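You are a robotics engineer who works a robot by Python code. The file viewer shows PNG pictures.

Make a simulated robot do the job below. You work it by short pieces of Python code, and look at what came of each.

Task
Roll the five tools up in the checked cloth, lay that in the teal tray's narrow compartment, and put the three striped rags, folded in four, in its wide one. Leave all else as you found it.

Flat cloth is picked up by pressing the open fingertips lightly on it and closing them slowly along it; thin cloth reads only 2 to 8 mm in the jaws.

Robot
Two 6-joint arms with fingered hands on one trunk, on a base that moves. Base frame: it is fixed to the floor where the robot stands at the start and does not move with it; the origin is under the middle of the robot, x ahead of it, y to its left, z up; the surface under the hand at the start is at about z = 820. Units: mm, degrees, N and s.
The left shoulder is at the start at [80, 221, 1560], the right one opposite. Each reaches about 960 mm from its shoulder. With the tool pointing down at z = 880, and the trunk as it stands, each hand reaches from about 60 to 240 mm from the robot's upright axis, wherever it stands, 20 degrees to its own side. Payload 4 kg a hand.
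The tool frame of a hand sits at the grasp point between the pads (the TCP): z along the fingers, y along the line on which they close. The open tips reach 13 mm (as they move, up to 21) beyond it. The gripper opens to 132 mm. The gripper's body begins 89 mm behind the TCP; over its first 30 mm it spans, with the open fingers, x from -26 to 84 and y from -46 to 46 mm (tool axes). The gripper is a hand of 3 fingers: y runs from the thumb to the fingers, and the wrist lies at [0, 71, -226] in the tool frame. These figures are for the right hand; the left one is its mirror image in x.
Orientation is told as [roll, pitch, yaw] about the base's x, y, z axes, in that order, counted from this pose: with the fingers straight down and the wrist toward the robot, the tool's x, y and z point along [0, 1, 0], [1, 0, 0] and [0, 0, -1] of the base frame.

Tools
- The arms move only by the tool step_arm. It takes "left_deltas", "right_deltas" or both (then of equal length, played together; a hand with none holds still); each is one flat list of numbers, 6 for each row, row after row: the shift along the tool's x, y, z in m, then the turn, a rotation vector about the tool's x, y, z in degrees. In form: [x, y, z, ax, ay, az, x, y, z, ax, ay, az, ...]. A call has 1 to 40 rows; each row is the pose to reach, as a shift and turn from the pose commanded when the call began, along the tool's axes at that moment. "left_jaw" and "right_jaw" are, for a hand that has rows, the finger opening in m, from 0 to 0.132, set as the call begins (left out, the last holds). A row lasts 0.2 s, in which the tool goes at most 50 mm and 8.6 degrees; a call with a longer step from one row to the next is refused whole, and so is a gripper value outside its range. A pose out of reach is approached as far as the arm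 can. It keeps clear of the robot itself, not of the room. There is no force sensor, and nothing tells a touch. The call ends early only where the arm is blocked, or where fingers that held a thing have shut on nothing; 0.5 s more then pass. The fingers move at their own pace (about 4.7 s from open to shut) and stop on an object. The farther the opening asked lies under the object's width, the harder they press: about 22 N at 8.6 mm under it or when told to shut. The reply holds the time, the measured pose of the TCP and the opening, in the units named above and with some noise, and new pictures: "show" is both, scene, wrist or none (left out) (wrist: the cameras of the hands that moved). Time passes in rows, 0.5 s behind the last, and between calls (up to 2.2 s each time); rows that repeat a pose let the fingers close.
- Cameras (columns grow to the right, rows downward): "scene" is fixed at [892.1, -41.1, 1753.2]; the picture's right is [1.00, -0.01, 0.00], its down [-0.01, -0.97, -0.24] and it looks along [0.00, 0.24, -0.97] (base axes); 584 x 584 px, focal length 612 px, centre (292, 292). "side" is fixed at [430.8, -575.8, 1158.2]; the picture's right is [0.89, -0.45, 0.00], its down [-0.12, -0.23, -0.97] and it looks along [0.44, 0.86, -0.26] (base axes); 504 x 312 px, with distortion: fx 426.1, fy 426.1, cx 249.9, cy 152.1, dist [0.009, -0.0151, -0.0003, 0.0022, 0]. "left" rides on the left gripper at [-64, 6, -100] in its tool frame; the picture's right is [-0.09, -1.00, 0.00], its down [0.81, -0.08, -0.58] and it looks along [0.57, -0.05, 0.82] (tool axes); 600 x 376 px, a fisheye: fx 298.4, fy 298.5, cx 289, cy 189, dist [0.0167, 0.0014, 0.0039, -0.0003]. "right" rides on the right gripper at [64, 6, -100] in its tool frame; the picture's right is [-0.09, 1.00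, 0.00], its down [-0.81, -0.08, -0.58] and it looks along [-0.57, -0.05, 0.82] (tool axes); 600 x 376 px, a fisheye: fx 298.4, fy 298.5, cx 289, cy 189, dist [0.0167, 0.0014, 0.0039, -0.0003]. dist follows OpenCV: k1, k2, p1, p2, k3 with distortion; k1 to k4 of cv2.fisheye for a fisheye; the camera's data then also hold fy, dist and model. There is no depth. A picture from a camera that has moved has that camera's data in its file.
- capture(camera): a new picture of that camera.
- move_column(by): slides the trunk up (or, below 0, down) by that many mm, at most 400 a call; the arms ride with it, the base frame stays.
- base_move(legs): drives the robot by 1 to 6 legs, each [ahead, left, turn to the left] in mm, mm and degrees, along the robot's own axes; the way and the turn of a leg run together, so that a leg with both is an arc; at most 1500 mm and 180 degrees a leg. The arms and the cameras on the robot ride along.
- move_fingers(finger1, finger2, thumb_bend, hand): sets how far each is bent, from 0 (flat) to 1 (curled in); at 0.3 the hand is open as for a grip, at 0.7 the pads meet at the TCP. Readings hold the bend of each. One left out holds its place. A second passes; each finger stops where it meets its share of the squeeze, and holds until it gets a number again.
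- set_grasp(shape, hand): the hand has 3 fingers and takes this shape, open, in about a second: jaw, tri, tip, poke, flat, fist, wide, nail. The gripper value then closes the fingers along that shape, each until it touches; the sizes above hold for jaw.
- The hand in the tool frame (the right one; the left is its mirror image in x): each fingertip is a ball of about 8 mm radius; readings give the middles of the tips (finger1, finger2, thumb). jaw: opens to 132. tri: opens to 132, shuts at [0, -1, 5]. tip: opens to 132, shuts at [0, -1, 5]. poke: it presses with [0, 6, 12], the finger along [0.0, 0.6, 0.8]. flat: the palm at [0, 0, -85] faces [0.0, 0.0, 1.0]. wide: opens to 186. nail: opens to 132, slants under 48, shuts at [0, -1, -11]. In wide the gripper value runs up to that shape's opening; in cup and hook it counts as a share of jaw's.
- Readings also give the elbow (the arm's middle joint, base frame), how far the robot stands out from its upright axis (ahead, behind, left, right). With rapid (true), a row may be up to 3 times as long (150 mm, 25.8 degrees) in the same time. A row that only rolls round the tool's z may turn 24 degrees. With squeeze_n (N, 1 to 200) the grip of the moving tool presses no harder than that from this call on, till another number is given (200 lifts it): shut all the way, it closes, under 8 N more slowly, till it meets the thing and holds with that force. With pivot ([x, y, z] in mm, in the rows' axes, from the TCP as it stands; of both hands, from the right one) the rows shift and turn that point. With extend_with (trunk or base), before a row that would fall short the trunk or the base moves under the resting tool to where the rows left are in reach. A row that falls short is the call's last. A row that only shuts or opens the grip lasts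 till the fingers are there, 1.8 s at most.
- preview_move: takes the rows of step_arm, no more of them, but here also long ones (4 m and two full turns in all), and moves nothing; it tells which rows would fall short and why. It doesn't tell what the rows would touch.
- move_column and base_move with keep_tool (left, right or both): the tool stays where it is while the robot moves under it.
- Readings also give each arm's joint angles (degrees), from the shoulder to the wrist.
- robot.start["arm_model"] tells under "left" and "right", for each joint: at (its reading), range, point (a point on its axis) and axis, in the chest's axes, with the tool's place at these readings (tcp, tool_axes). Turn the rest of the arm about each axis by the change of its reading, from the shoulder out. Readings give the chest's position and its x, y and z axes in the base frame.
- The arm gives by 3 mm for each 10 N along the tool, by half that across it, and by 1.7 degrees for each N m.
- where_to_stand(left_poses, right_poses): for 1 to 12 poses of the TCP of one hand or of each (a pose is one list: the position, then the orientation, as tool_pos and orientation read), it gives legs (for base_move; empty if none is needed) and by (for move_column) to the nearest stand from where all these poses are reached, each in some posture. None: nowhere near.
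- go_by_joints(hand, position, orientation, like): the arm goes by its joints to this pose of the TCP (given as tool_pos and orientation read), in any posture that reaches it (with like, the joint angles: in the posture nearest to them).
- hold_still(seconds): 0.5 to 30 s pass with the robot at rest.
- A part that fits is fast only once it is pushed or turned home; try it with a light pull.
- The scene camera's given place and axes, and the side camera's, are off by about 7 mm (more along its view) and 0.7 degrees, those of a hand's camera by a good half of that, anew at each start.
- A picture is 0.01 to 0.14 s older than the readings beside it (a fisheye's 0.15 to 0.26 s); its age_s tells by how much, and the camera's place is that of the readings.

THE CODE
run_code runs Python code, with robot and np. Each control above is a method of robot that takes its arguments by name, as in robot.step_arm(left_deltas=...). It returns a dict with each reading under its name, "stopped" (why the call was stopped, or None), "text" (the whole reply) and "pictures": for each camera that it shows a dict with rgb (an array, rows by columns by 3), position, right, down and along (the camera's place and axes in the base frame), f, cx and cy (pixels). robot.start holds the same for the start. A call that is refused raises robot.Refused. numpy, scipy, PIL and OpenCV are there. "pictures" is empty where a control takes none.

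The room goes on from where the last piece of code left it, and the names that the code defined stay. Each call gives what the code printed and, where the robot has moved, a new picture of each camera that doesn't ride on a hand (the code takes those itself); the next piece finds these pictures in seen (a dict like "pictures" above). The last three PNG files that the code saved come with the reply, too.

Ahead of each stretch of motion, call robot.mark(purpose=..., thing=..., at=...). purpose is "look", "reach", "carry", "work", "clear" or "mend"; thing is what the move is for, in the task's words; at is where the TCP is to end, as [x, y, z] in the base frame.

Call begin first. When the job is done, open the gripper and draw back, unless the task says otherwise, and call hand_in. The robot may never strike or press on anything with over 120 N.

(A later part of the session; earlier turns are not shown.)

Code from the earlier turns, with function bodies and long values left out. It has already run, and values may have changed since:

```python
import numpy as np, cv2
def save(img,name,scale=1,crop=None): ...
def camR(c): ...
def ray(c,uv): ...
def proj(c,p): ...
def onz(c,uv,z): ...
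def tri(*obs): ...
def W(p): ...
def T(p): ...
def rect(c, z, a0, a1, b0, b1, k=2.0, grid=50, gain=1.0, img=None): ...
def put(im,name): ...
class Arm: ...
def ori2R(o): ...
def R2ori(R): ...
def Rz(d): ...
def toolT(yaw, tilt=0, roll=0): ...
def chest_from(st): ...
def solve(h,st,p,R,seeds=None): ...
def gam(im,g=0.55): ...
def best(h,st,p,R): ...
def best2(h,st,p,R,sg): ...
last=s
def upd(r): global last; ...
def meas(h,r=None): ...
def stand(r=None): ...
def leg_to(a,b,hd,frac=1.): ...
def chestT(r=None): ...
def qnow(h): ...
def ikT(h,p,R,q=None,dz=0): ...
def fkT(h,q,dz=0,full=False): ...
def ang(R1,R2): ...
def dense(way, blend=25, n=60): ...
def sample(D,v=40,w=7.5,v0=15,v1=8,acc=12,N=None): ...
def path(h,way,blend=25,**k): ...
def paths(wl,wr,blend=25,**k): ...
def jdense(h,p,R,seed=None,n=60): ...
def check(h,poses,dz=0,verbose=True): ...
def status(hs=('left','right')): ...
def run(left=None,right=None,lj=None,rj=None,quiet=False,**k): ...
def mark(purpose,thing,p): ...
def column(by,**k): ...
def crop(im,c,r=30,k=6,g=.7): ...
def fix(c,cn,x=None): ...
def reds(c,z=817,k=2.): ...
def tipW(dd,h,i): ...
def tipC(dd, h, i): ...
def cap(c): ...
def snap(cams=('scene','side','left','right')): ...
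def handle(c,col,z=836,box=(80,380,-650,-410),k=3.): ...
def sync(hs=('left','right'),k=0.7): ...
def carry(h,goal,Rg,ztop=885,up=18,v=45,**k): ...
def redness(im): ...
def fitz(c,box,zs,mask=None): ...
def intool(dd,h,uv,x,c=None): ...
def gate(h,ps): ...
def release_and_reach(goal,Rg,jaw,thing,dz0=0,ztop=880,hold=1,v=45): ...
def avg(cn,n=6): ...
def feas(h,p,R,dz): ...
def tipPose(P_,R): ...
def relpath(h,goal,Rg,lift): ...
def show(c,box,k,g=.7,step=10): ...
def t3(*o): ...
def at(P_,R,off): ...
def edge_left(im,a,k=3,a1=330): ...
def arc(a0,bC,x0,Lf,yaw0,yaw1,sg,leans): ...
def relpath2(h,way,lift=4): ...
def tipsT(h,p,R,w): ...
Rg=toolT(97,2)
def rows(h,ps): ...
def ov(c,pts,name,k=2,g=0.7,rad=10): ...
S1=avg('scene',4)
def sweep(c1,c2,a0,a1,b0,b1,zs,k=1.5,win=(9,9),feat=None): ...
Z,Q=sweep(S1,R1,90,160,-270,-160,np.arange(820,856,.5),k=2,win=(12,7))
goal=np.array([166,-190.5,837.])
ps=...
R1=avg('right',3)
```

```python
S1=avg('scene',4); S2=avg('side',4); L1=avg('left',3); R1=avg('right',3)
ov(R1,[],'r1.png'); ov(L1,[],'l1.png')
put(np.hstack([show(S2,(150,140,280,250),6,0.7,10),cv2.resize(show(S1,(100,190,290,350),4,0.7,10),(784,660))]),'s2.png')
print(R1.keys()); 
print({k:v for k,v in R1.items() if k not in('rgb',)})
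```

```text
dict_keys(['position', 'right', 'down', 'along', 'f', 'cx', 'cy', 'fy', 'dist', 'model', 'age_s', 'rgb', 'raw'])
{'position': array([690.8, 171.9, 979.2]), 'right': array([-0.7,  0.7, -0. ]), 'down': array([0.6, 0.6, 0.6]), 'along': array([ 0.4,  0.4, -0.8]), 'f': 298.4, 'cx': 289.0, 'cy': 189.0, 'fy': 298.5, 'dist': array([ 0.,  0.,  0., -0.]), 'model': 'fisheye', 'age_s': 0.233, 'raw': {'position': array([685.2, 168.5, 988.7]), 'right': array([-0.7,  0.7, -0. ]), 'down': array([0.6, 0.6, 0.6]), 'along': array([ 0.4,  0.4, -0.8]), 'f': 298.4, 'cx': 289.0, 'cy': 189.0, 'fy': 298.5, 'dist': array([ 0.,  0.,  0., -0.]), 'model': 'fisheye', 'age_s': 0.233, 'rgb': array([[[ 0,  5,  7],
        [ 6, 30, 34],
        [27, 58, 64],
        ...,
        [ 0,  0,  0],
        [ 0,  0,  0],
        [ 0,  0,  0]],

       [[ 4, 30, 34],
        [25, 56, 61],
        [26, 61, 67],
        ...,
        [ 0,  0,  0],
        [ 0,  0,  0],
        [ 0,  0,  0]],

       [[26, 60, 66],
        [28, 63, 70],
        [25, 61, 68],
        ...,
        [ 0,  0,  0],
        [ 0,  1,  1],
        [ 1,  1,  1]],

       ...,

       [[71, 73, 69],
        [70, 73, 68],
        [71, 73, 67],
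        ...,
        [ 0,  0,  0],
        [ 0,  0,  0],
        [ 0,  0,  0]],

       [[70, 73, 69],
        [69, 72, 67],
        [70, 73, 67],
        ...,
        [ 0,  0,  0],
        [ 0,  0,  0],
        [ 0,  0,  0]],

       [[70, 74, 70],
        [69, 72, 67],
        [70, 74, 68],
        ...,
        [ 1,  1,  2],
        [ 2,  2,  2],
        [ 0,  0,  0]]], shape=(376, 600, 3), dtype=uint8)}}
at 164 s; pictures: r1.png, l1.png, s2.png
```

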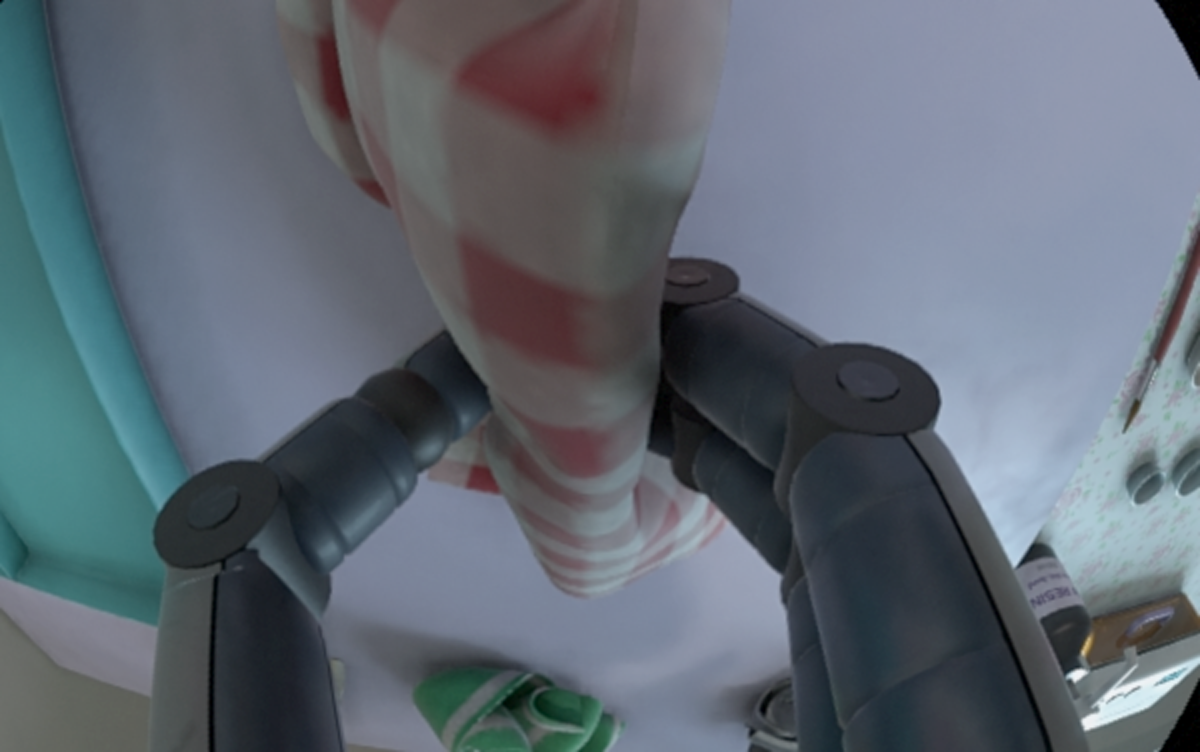

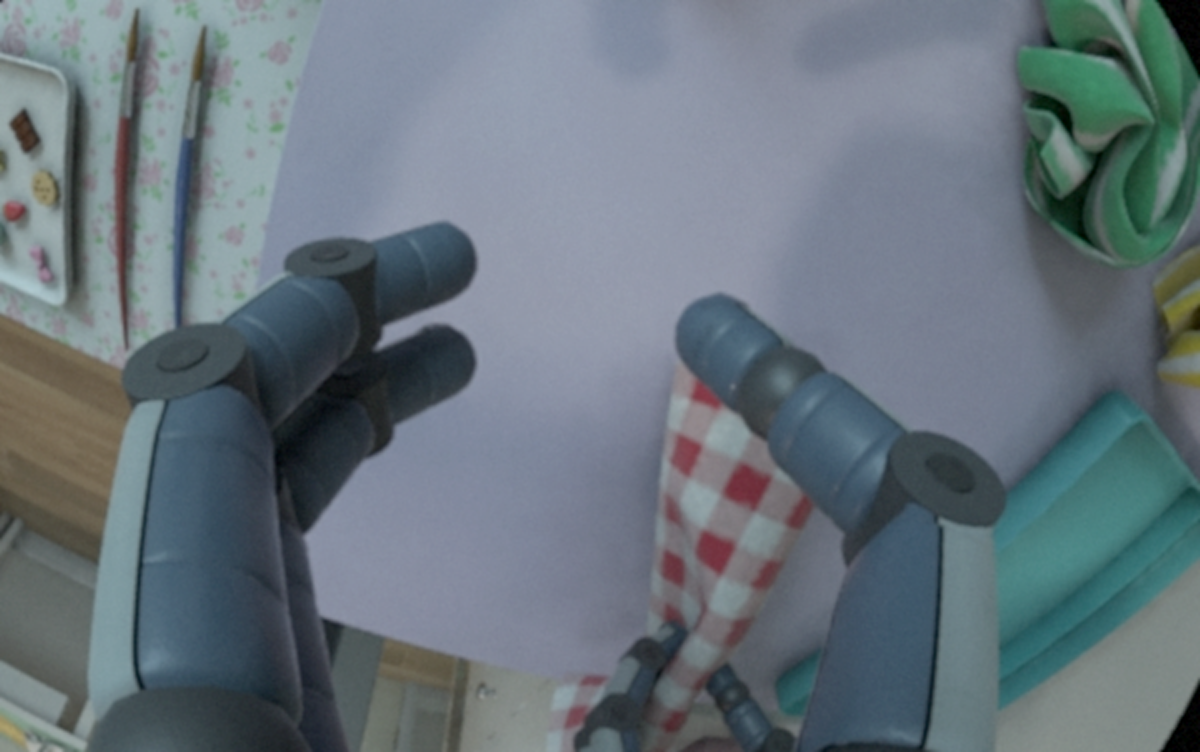

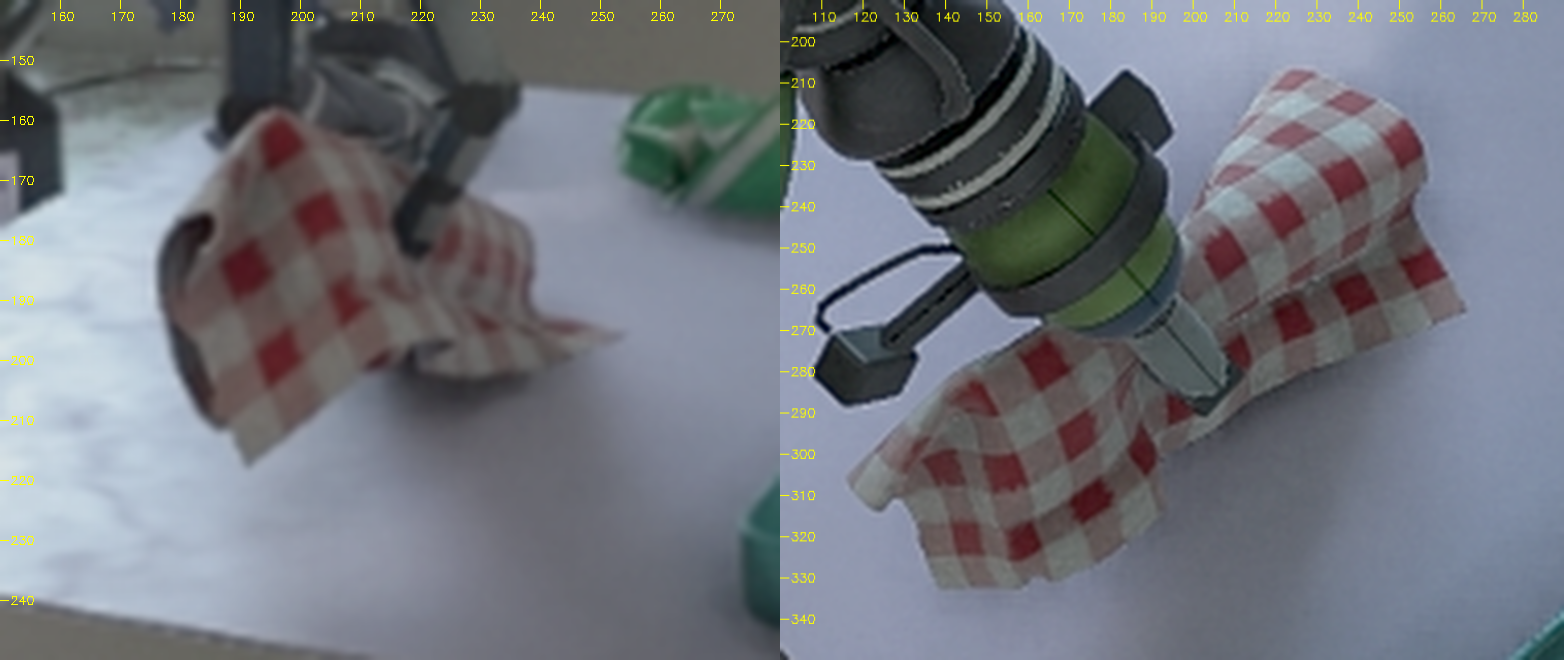

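```python
put(np.hstack([show(S2,(170,150,260,222),9,0.7,5)]),'s2.png')
put(show(S1,(110,195,275,340),7,0.7,10),'s1.png')
put(show(L1,(260,160,430,376),5,0.7,10),'l1.png')
print('tail far corner',t3((S1,(266,266)),(S2,(254,195.5))))
print('tail near corner',t3((S1,(138.5,332)),(S2,(191,217.5))))
print('red near1',t3((S1,(145,321)),(S2,(196.5,200.5))))
print('red near2',t3((S1,(139,303)),(S2,(190.5,186))))
print('red near3',t3((S1,(153.5,304)),(S2,(203,175))))
print('red near4',t3((S1,(147.5,286)),(S2,(197,164))))
```

```text
tail far corner (array([ 265.7, -299.1,  823.5]), [0.0, 0.0])
tail near corner (array([  57.1, -247.2,  846.8]), [0.4, 0.4])
red near1 (array([  76. , -249.9,  873.7]), [0.6, 0.6])
red near2 (array([  87.9, -231.8,  896.3]), [0.9, 0.9])
red near3 (array([ 101.5, -252.8,  915.9]), [0.2, 0.2])
red near4 (array([ 112.6, -234.5,  933. ]), [0.9, 0.9])
at 164 s; pictures: s2.png, s1.png, l1.png
```

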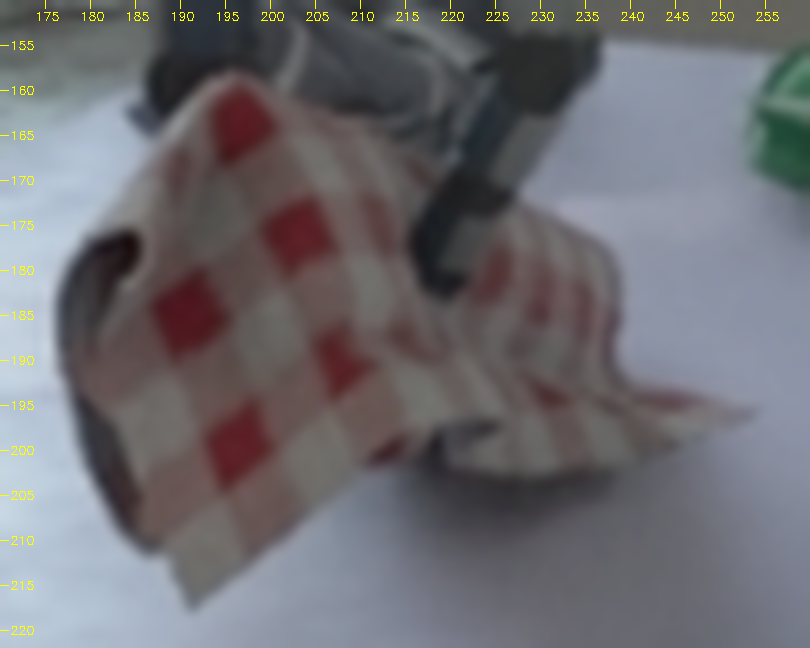

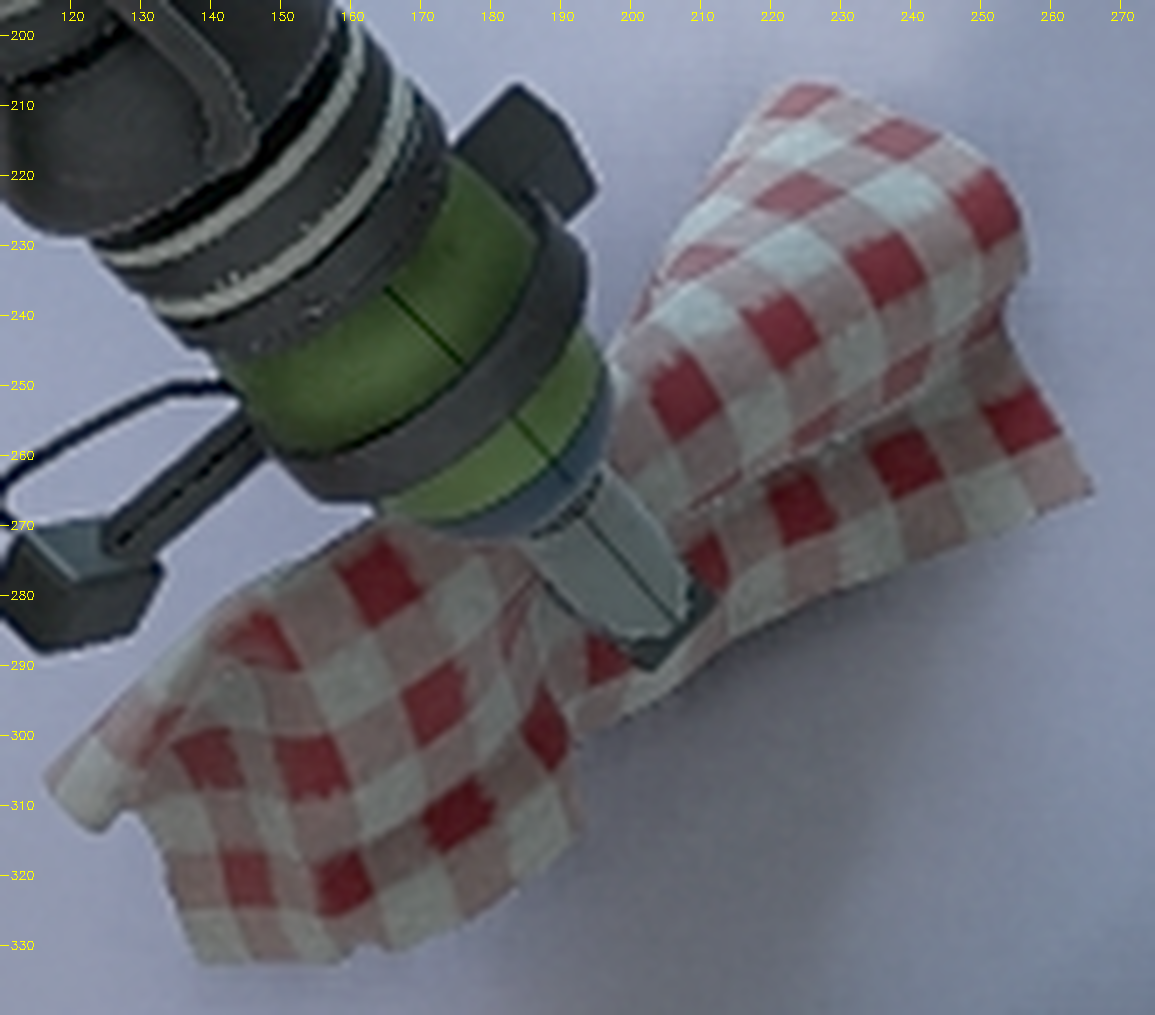

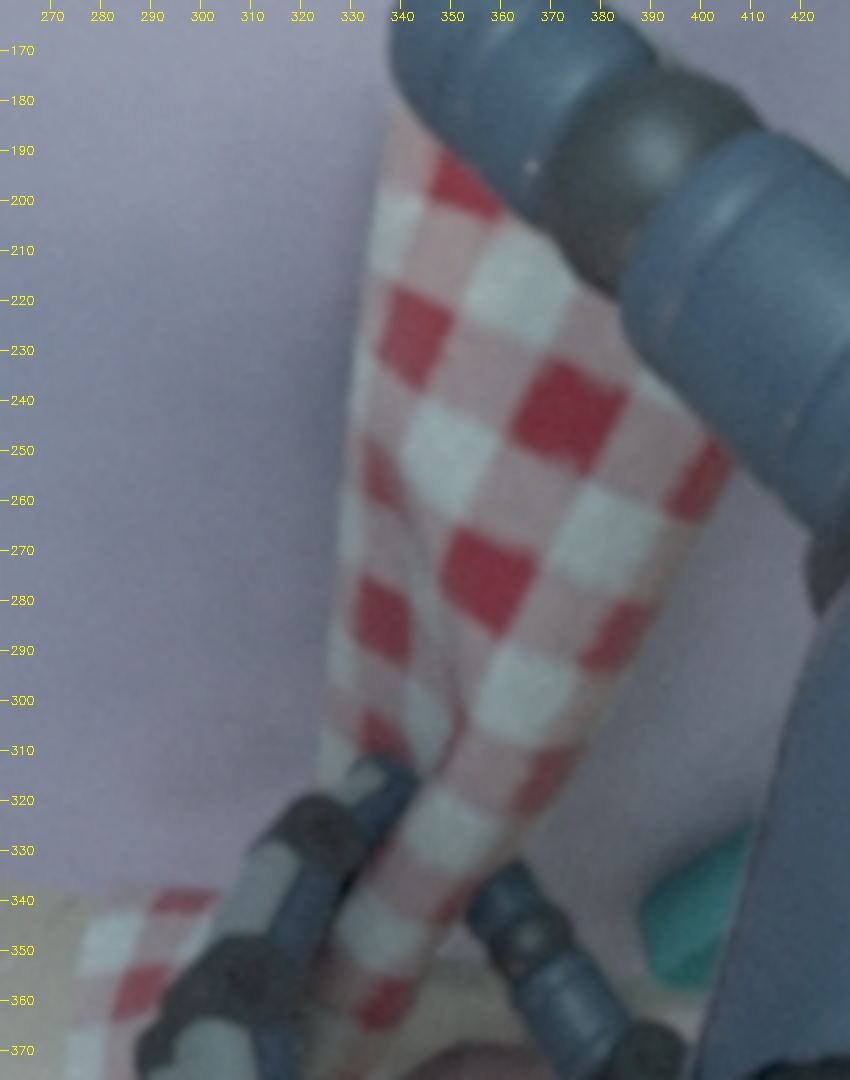

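```python
for s,l in [((224,209),(352,196)),((224,222.5),(374,243)),((236.5,233.5),(402,256)),((210,232),(357,276)),((221.5,242.5),(384,287)),((208,252),(369,317))]:
    print(s,t3((S1,s),(L1,l)))
for s,l in [((239,248),(234,183)),((226,256),(229.5,181)),((255.5,255.5),(245,194)),((239.5,261),(231,194)),((224.5,267.5),(224,197)),((174,312),(212,200)),((172,296),(212,175)),((164,278),(206,163))]:
    print(s,t3((S1,s),(S2,l)))
for s,l in [((164,278),(262,148)),((147.5,286),(268,42))]:
    print(s,t3((S1,s),(R1,l)))
print(last['text'][:1500])
```

```text
(224, 209) (array([ 279.5, -189.7,  839.7]), [0.6, 0.6])
(224, 222.5) (array([ 260.9, -215.9,  865.3]), [0.7, 0.7])
(236.5, 233.5) (array([ 261.4, -243.5,  870.8]), [0.5, 0.5])
(210, 232) (array([ 233.3, -216.1,  877.4]), [0.0, 0.0])
(221.5, 242.5) (array([ 233.9, -242.1,  883. ]), [0.3, 0.3])
(208, 252) (array([ 207.7, -243. ,  896.8]), [0.4, 0.4])
(239, 248) (array([ 250.9, -256.9,  853.2]), [0.2, 0.2])
(226, 256) (array([ 226.6, -256.1,  865.4]), [0.3, 0.3])
(255.5, 255.5) (array([ 265.8, -276.5,  824.6]), [0.9, 0.9])
(239.5, 261) (array([ 239.2, -260.3,  830.1]), [6.1, 6.1])
(224.5, 267.5) (array([ 215.6, -252.5,  830.5]), [5.4, 5.4])
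(174, 312) (array([ 114.4, -264.9,  862.5]), [0.4, 0.4])
(172, 296) (array([ 127.4, -259.7,  909. ]), [0.0, 0.0])
(164, 278) (array([ 136.5, -241.3,  929.5]), [1.8, 1.8])
(164, 278) (array([ 136.7, -238.5,  928.8]), [1.1, 1.1])
(147.5, 286) (array([ 114.3, -235.1,  939. ]), [2.1, 2.1])
time: 160.2
left_tool_pos: [766.3, 409.6, 925.6]
left_orientation: [0.0, 0.0, 153.5]
left_width: 40.2
left_shape: jaw
left_bend: [0.58, 0.58, 0.58]
left_fingertips: [[-12.0, 28.0, 4.8], [11.9, 28.0, 5.7], [-0.2, -28.8, 4.0]]
left_joint angles: [-19.4, 28.0, 0.0, 80.2, 27.9, -79.2, 136.0]
left_elbow: [383.0, 328.0, 1082.1]
right_tool_pos: [736.3, 208.9, 890.0]
right_orientation: [-0.1, 2.1, 137.5]
right_width: 17.3
right_shape: jaw
right_bend: [0.7, 0.66, 0.64]
right_fingertips: [[11.6, 9.9, 2.7], [-11.9, 13.7, 5.1], [-0.2, -16.3, 1.4]]
right_joint angles: [-19.6, 5.7, 0.0, 105.5, -45.6, -112.5, -96.9]
right_elbow: [500.0, -22.0, 1026.0]
right joints allow a turn about the tool's z of: [0.0, -80.0]
trunk travel left (down, up): [-648.0, 192.0]
robot x, y, heading: [260.4, 34.1, 38.5]
stands out: [710.0, 290.0, 310.0, 310.0]
chest position: [263.7, 38.4, 1395.1]
chest axes: [[0.7806, 0.625, -0.0027], [-0.625, 0.7806, 0.0003], [0.0023, 0.0015, 1.0]]
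at 164 s; pictures: none, as the robot has not moved
```

```python
mark('carry','the roll of tools in the checked cloth',(203,-666,860))
Rl=toolT(94,2,25)
print(Rl.round(2))
ps=path('right',[(np.array([170,-250,912.]),toolT(94,2,19)),(np.array([172,-275,935.]),Rl)],blend=15,v=12,w=4,v0=4,v1=4,acc=3)
gate('right',ps)
r=run(right=ps)
```

```text
[[-0.9 -0.1  0.4]
 [-0.1  1.  -0. ]
 [-0.4 -0.  -0.9]]
right rows 10 min margin 3 err 0.0 q end [-15.  -8. 124. -44. -94. -88.] elbow min 106 j6 -112..-94
right pos [ 171.7 -274.9  934.4] err [-0.3  0.1 -0.6] ang err 0.2 w 6.0 tips [[11.5, -1.6, 4.0], [-12.3, 7.4, 6.1], [0.2, -18.3, 2.6]] q [-15.  -8. 125. -45. -94. -87.]
t 166.7 stopped None chest z 1395.1
wall 43
at 167 s; pictures: scene, side
```

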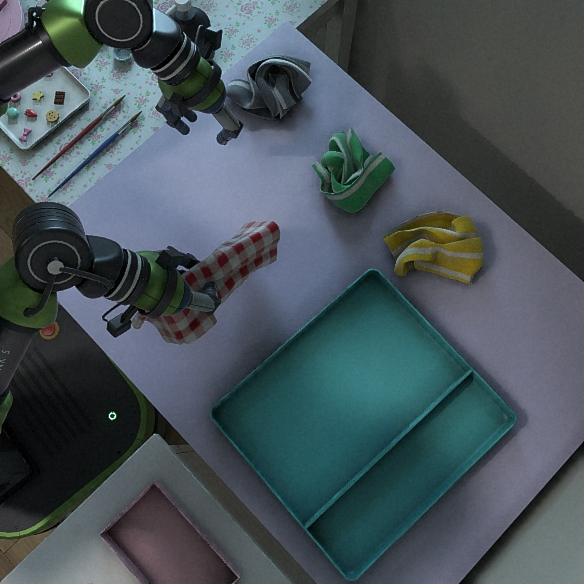

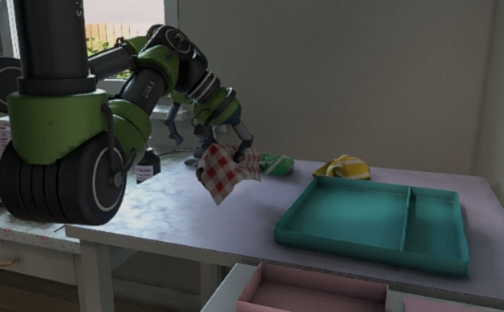

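```python
S1=avg('scene',4); S2=avg('side',4); L1=avg('left',3); R1=avg('right',3)
ov(R1,[],'r1.png'); ov(L1,[],'l1.png')
put(np.hstack([show(S2,(165,120,295,230),6,0.7,10),cv2.resize(show(S1,(110,200,300,360),4,0.7,10),(784,660))]),'s2.png')
```

```text
at 177 s; pictures: r1.png, l1.png, s2.png
```

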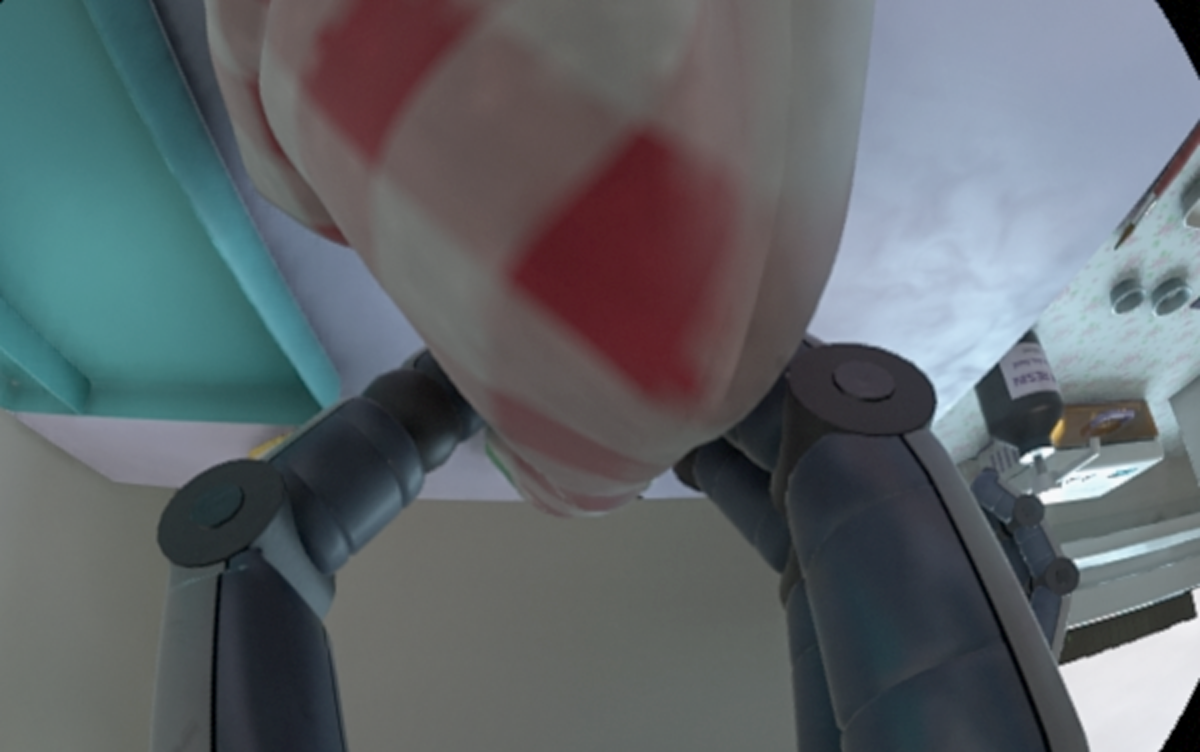

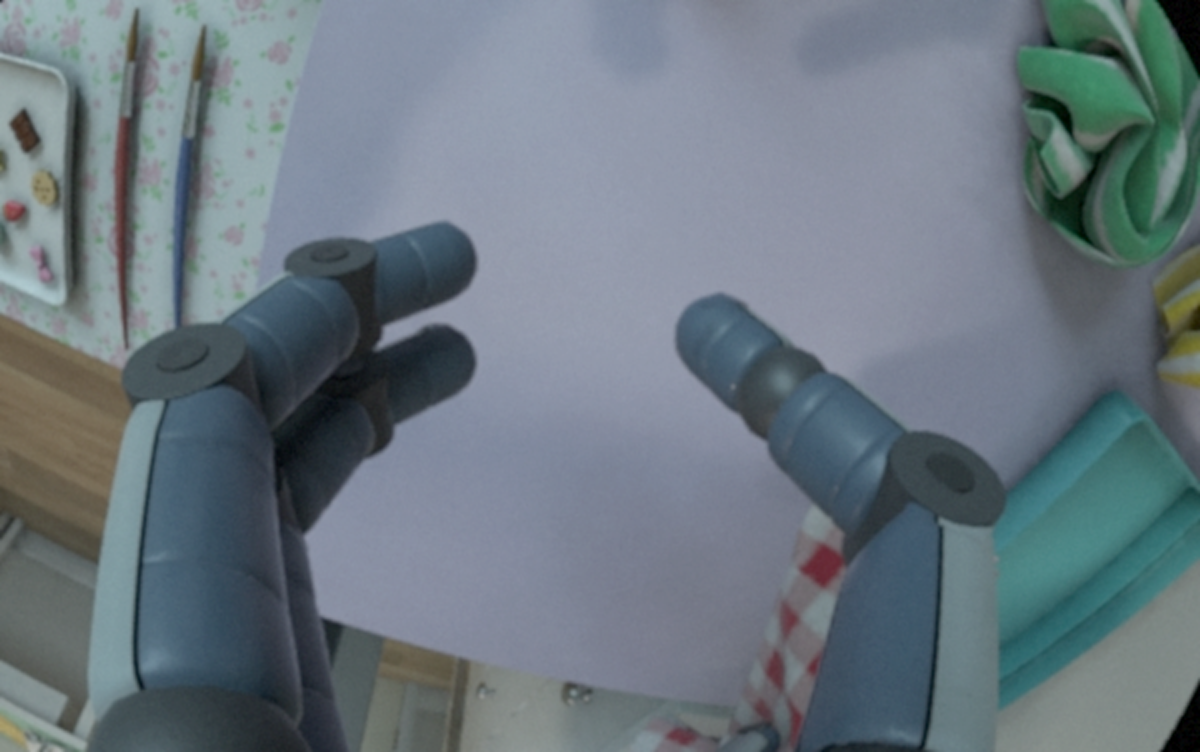

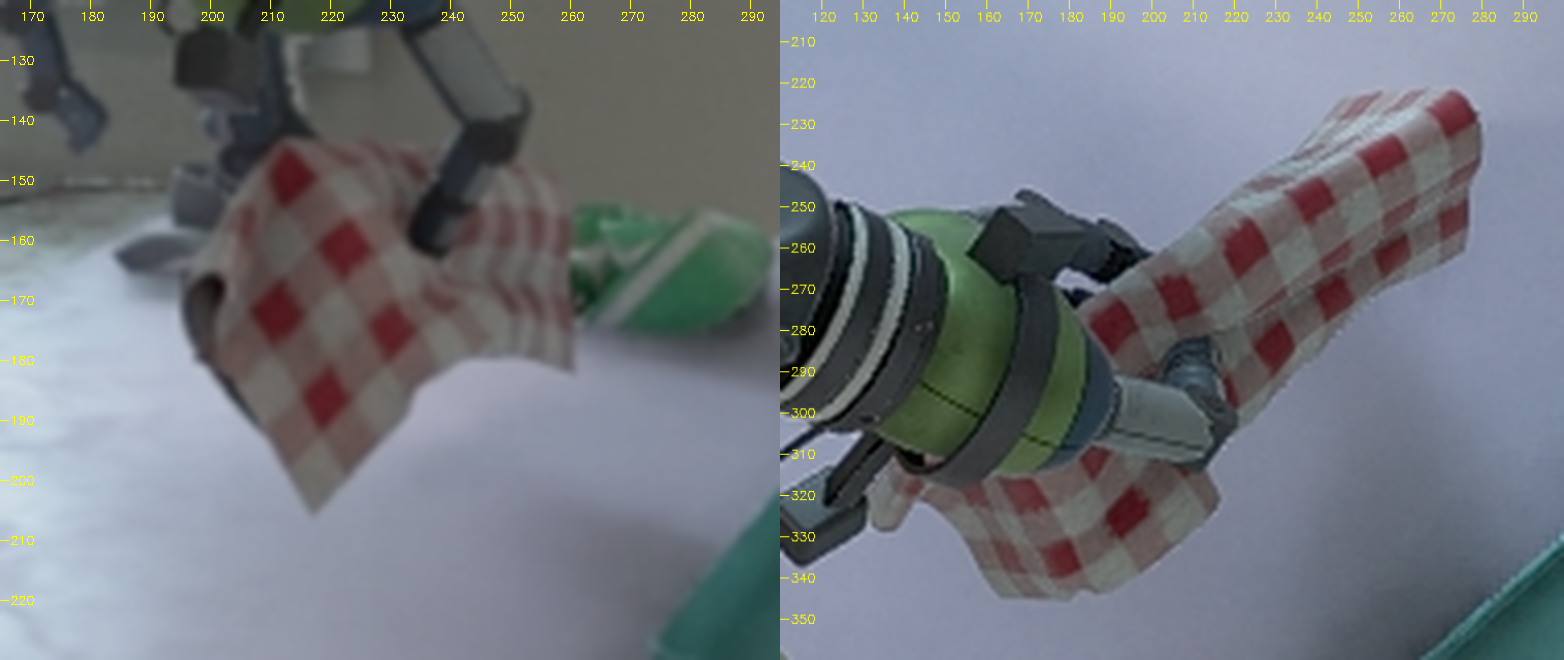

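```python
put(show(S2,(190,135,270,210),11,0.7,5),'s2.png')
put(show(S1,(125,210,290,355),7,0.7,10),'s1.png')
for nm,s,l in [('tail far corner',(276,260),(260.5,182)),('near low corner',(181,345),(217,205.5)),('red n1',(178,335),(219,186)),('red n3',(170,320),(222,160.5)),('red',(193.5,323.5),(230,173.5)),('ridge far red',(273,227),(253,150)),('tail red far',(273,253),(257.5,171.5)),('tail red',(258.5,261.5),(252,172))]:
    print(nm,t3((S1,s),(S2,l)))
print('ridge',t3((S1,(256.5,237.5)),(R1,(282,254))), t3((S1,(190,279.5)),(R1,(285,218))))
r=robot.capture(camera='left'); print(r['text'][:600])
```

```text
tail far corner (array([ 278.1, -310.1,  853. ]), [0.2, 0.2])
near low corner (array([  86.1, -298.7,  863.8]), [10.6, 10.6])
red n1 (array([  94.2, -296.8,  899.6]), [7.7, 7.7])
red n3 (array([ 102.8, -293.1,  947.4]), [1.1, 1.1])
red (array([ 120.9, -306.1,  917.4]), [5.7, 5.7])
ridge far red (array([ 295.5, -287.2,  921.3]), [0.9, 0.9])
tail red far (array([ 277.6, -304. ,  877.1]), [0.8, 0.8])
tail red (array([ 252.3, -299.9,  882.8]), [1.0, 1.0])
ridge (array([ 266.6, -283.4,  932.7]), [2.9, 2.9]) (array([ 158.2, -275.2,  956.7]), [0.8, 0.8])
taken
at 180 s; pictures: s2.png, s1.png
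```

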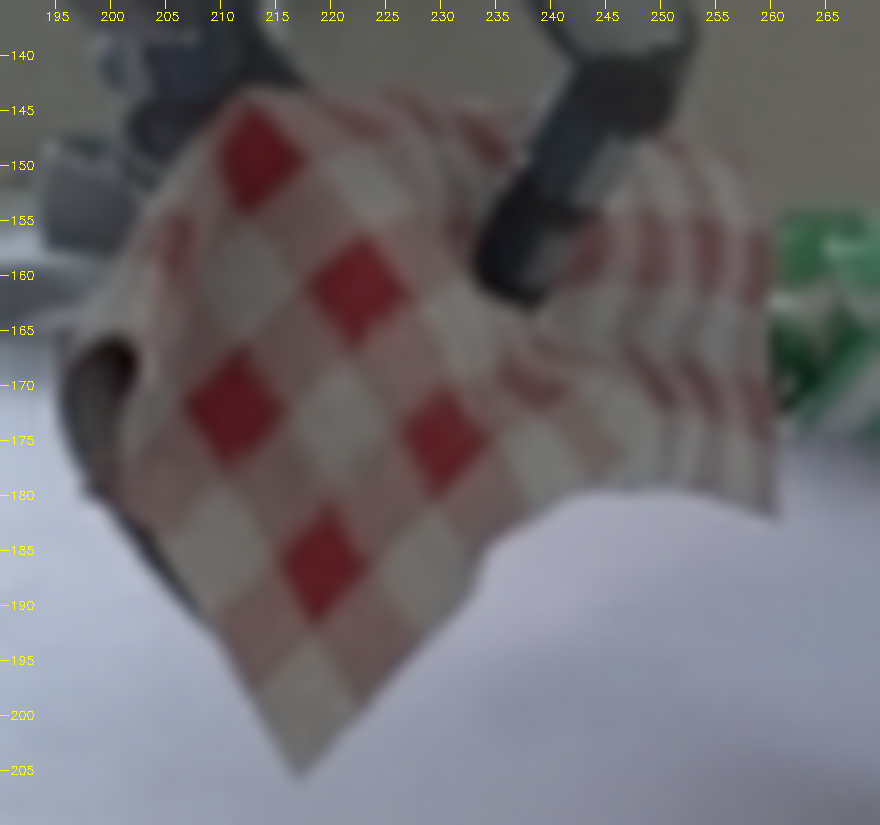

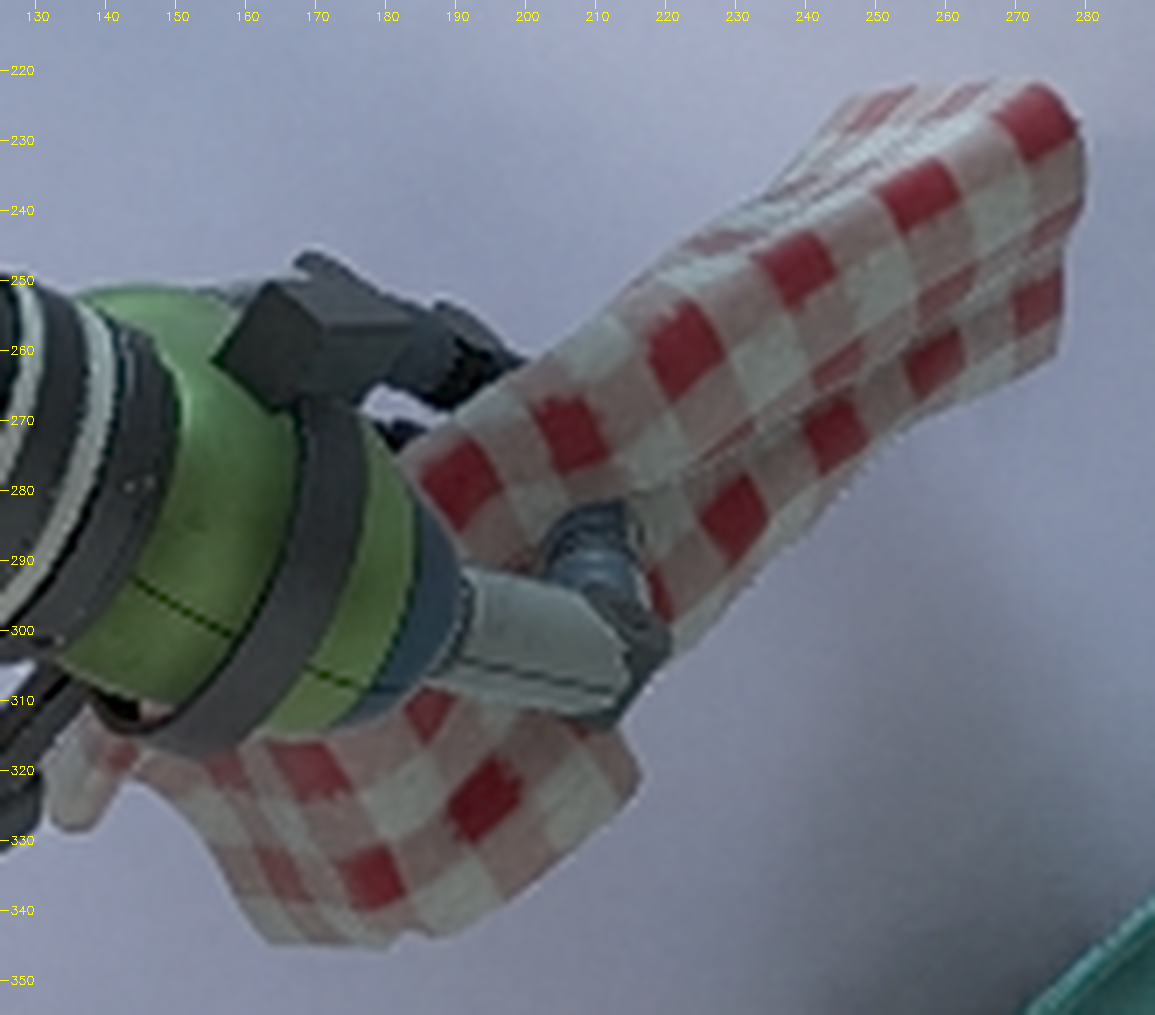

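```python
Rl2=toolT(96,0,27)
ps=path('right',[(np.array([176,-340,950.]),toolT(94,2,26)),(np.array([190,-560,950.]),Rl2),(np.array([192,-605,942.]),Rl2)],blend=40,v=28,w=4,v0=5,v1=4,acc=4)
gate('right',ps)
r=run(right=ps)
S2=cap('side'); S1=cap('scene')
put(show(S2,(350,130,480,280),6,0.7,10),'s2.png')
put(show(S1,(270,350,480,570),4,0.7,10),'s1.png')
```

```text
right rows 18 min margin 21 err 0.0 q end [  37.   10.  105.  -11.  -69. -128.] elbow min 105 j6 -94..-69
right pos [ 191.3 -605.1  941.9] err [-0.7 -0.1 -0.1] ang err 0.2 w 5.9 tips [[11.5, -1.6, 4.0], [-12.6, 5.7, 5.3], [0.2, -18.3, 2.6]] q [  38.    9.  106.  -10.  -70. -129.]
t 187.3 stopped None chest z 1395.1
wall 91
at 189 s; pictures: scene, side, s2.png, s1.png
```

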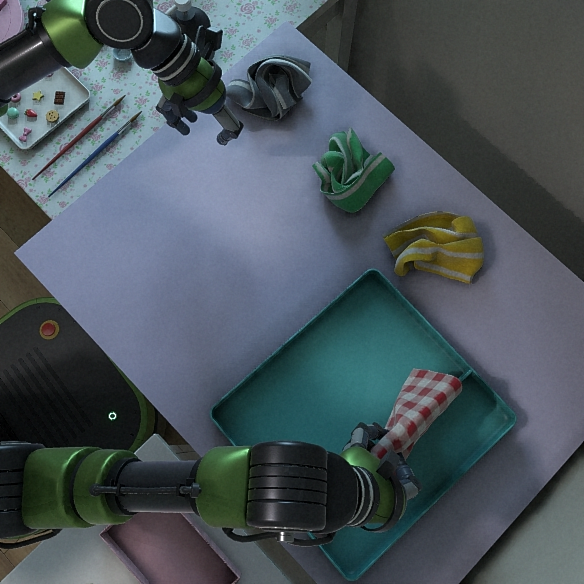

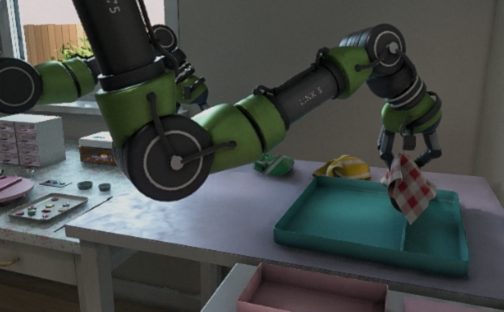

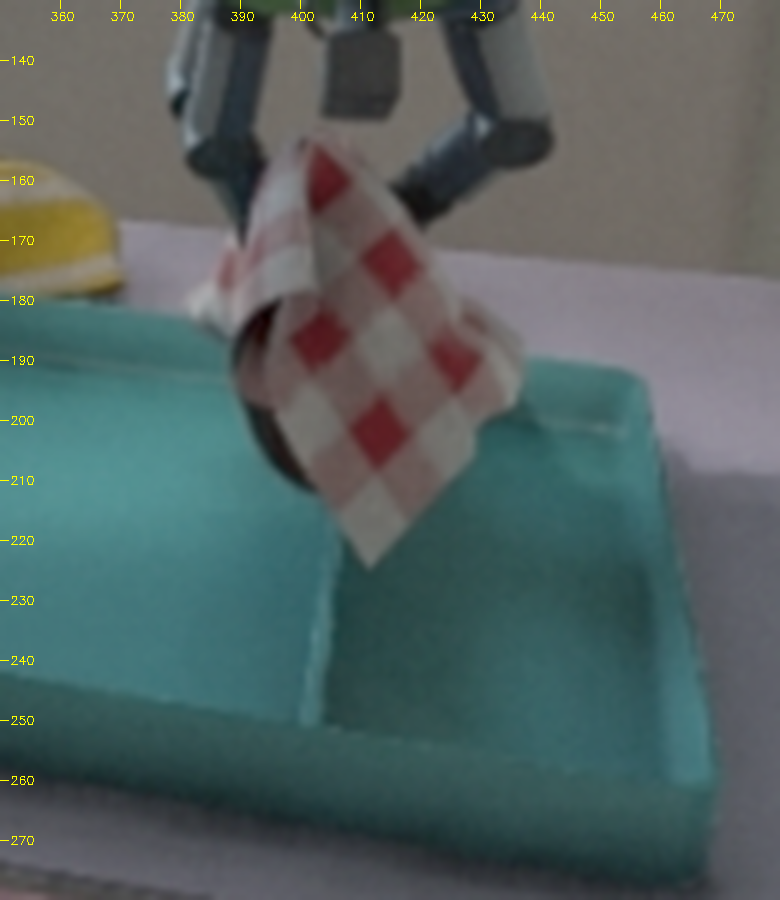

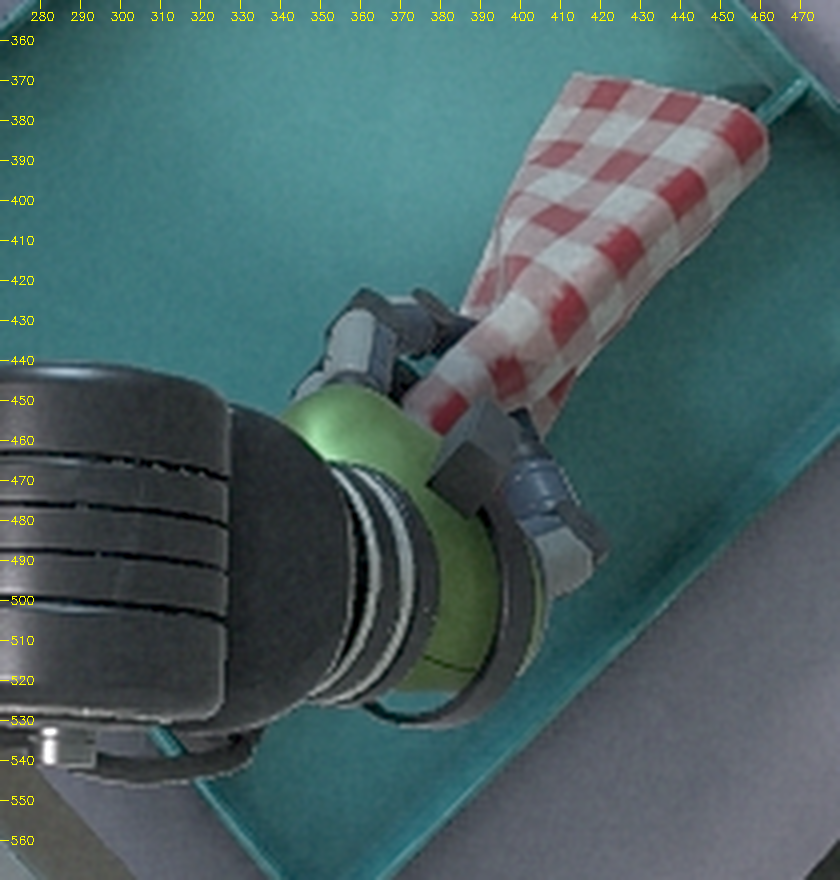

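```python
print('far left corner',t3((S1,(413,368)),(S2,(381,180.5))))
print('far red0',t3((S1,(421,373.5)),(S2,(387.5,175))))
def ata(c,uv,a):
    p0=T(np.array(onz(c,uv,800.)).reshape(-1)); p1=T(np.array(onz(c,uv,900.)).reshape(-1))
    t=(a-p0[0])/(p1[0]-p0[0]); return (p0+t*(p1-p0)).round(0)
for nm,uv,a in [('near low',(411.5,224.5),100),('near loop L',(388.5,192),85),('near loop bottom',(402,212),100),('right ext',(437,190),170),('apex',(402,153),120),('right low',(429,205),140)]:
    print(nm,ata(S2,uv,a))
print('ridge far',T(np.array(onz(S1,(456,384),930)).reshape(-1)), T(np.array(onz(S1,(382,454),963)).reshape(-1)))
print('div',[T(np.array(onz(S1,u,850)).reshape(-1)).round(0) for u in ((471,371),(307,527))])
print(t3((S1,(471,371)),(S2,(410,187))))
for P_ in ([44,-612,850],[365,-628,850],[38,-705,850],[362,-722,850]): print(proj(S2,W(np.array([P_],float))))
```

```text
far left corner (array([ 301.7, -566.1,  877.4]), [2.0, 2.0])
far red0 (array([ 301. , -578.1,  891. ]), [1.9, 1.9])
near low [ 100. -626.  871.]
near loop L [  85. -586.  928.]
near loop bottom [ 100. -610.  891.]
right ext [ 170. -664.  912.]
apex [ 120. -602.  984.]
right low [ 140. -652.  894.]
ridge far [ 315.  -614.9  930. ] [ 178.4 -605.   963. ]
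div [array([ 365., -627.,  850.]), array([  45., -613.,  850.])]
(array([ 364.9, -627.7,  849.5]), [0.5, 0.5])
[401.1 250.4]
[409.9 186.8]
[469.4 262.4]
[457.2 192.1]
at 189 s; pictures: none, as the robot has not moved
```

```python
Ra=toolT(89,0,27)
ps=path('right',[(np.array([196,-658,934.]),Ra),(np.array([200,-658,905.]),Ra),(np.array([204,-651,882.]),Ra)],blend=18,v=14,w=3,v0=5,v1=4,acc=3)
gate('right',ps)
r=run(right=ps)
S2=cap('side'); S1=cap('scene')
put(show(S2,(360,140,490,280),6,0.7,10),'s2.png')
put(show(S1,(300,370,520,584),4,0.7,10),'s1.png')
```

```text
right rows 11 min margin 42 err 0.0 q end [  38.   13.   91.  -16.  -60. -120.] elbow min 91 j6 -69..-60
right pos [ 203.1 -650.7  882.6] err [-0.9  0.3  0.6] ang err 0.3 w 5.6 tips [[11.5, -1.6, 4.0], [-12.3, 5.5, 5.8], [-0.1, -17.2, 3.6]] q [  39.   12.   92.  -16.  -60. -120.]
t 194.3 stopped None chest z 1395.1
wall 59
at 194 s; pictures: scene, side, s2.png, s1.png
```

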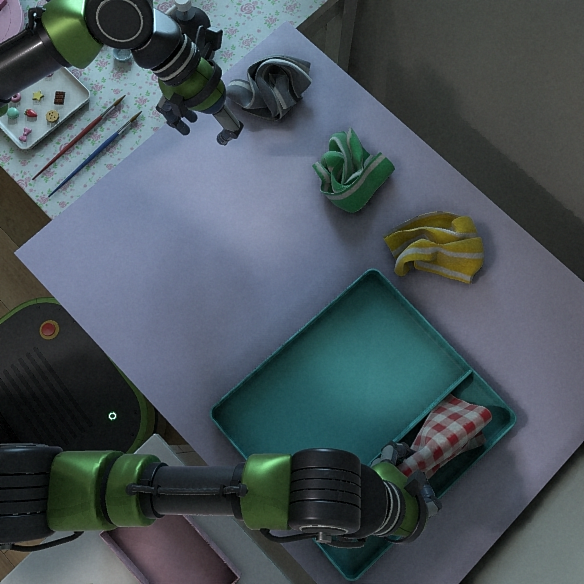

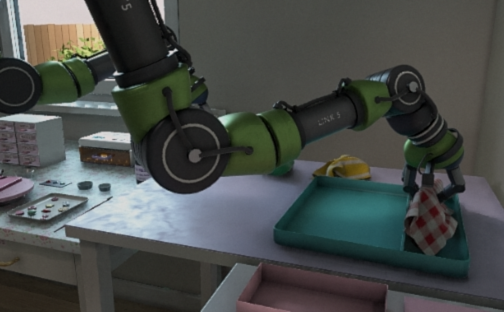

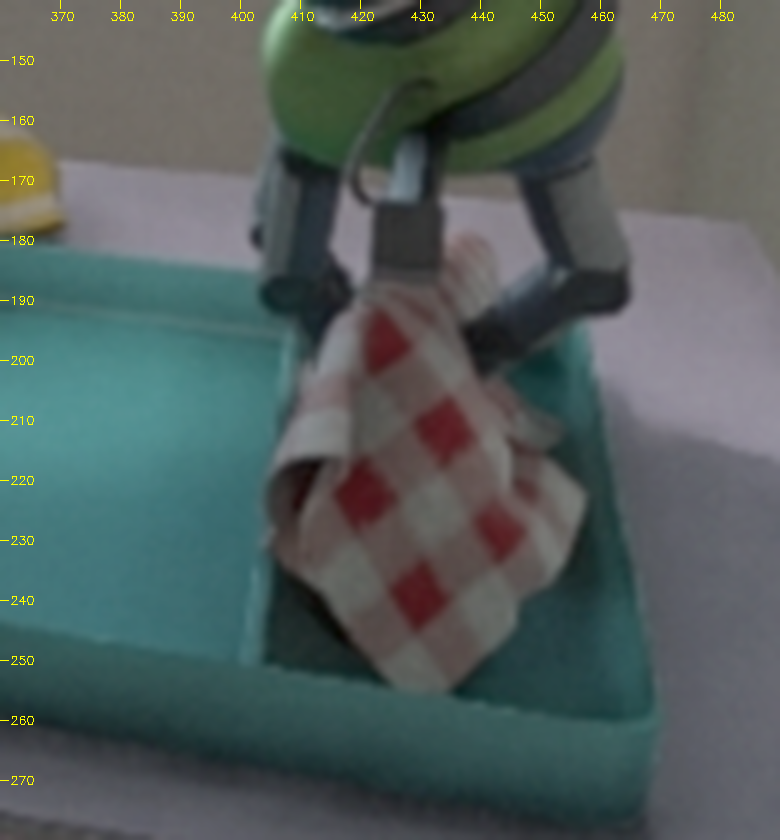

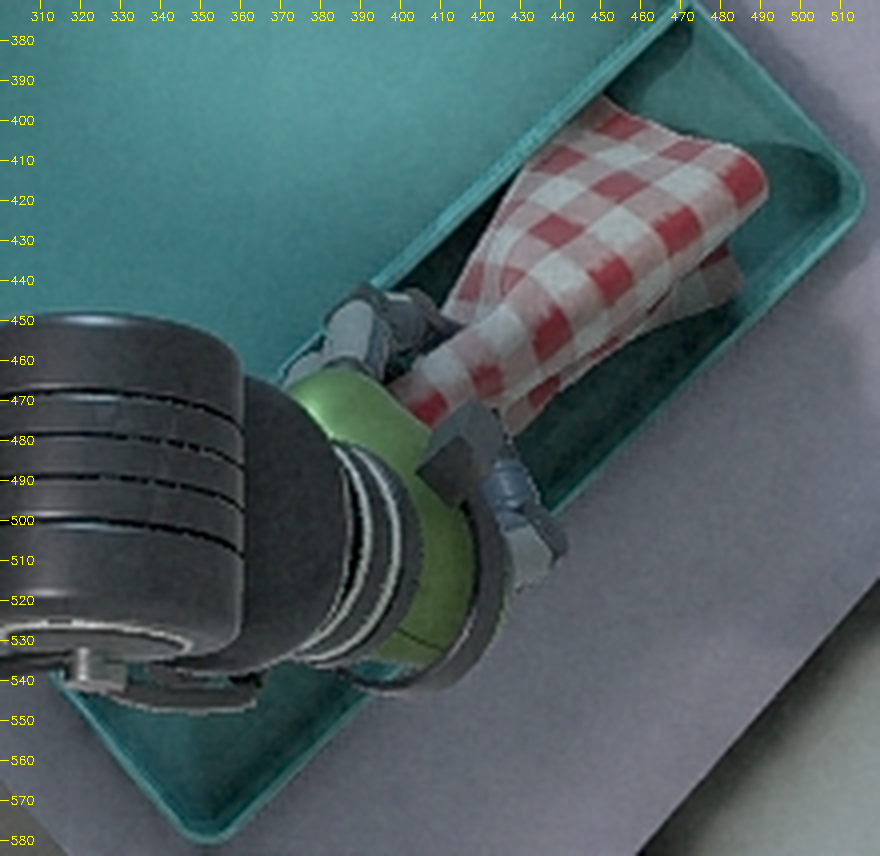

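```python
Rb=toolT(95,0,26)
ps=path('right',[(np.array([207,-657,868.]),toolT(93,0,27)),(np.array([211,-661,852.]),Rb)],blend=8,v=7,w=1.6,v0=4,v1=3,acc=2)
gate('right',ps)
r=run(right=ps)
S2=cap('side'); S1=cap('scene')
put(show(S2,(360,140,490,280),6,0.7,10),'s2.png')
put(show(S1,(300,370,520,584),4,0.7,10),'s1.png')
```

```text
right rows 7 min margin 45 err 0.0 q end [  40.   15.   83.  -12.  -53. -127.] elbow min 83 j6 -59..-53
right pos [ 209.9 -661.   854.8] err [-1.1  0.   2.8] ang err 0.3 w 5.7 tips [[11.6, 0.5, 5.1], [-11.6, 4.1, 5.5], [-0.1, -17.2, 3.6]] q [  40.   15.   84.  -11.  -53. -127.]
t 196.1 stopped None chest z 1395.2
wall 22
at 198 s; pictures: scene, side, s2.png, s1.png
```

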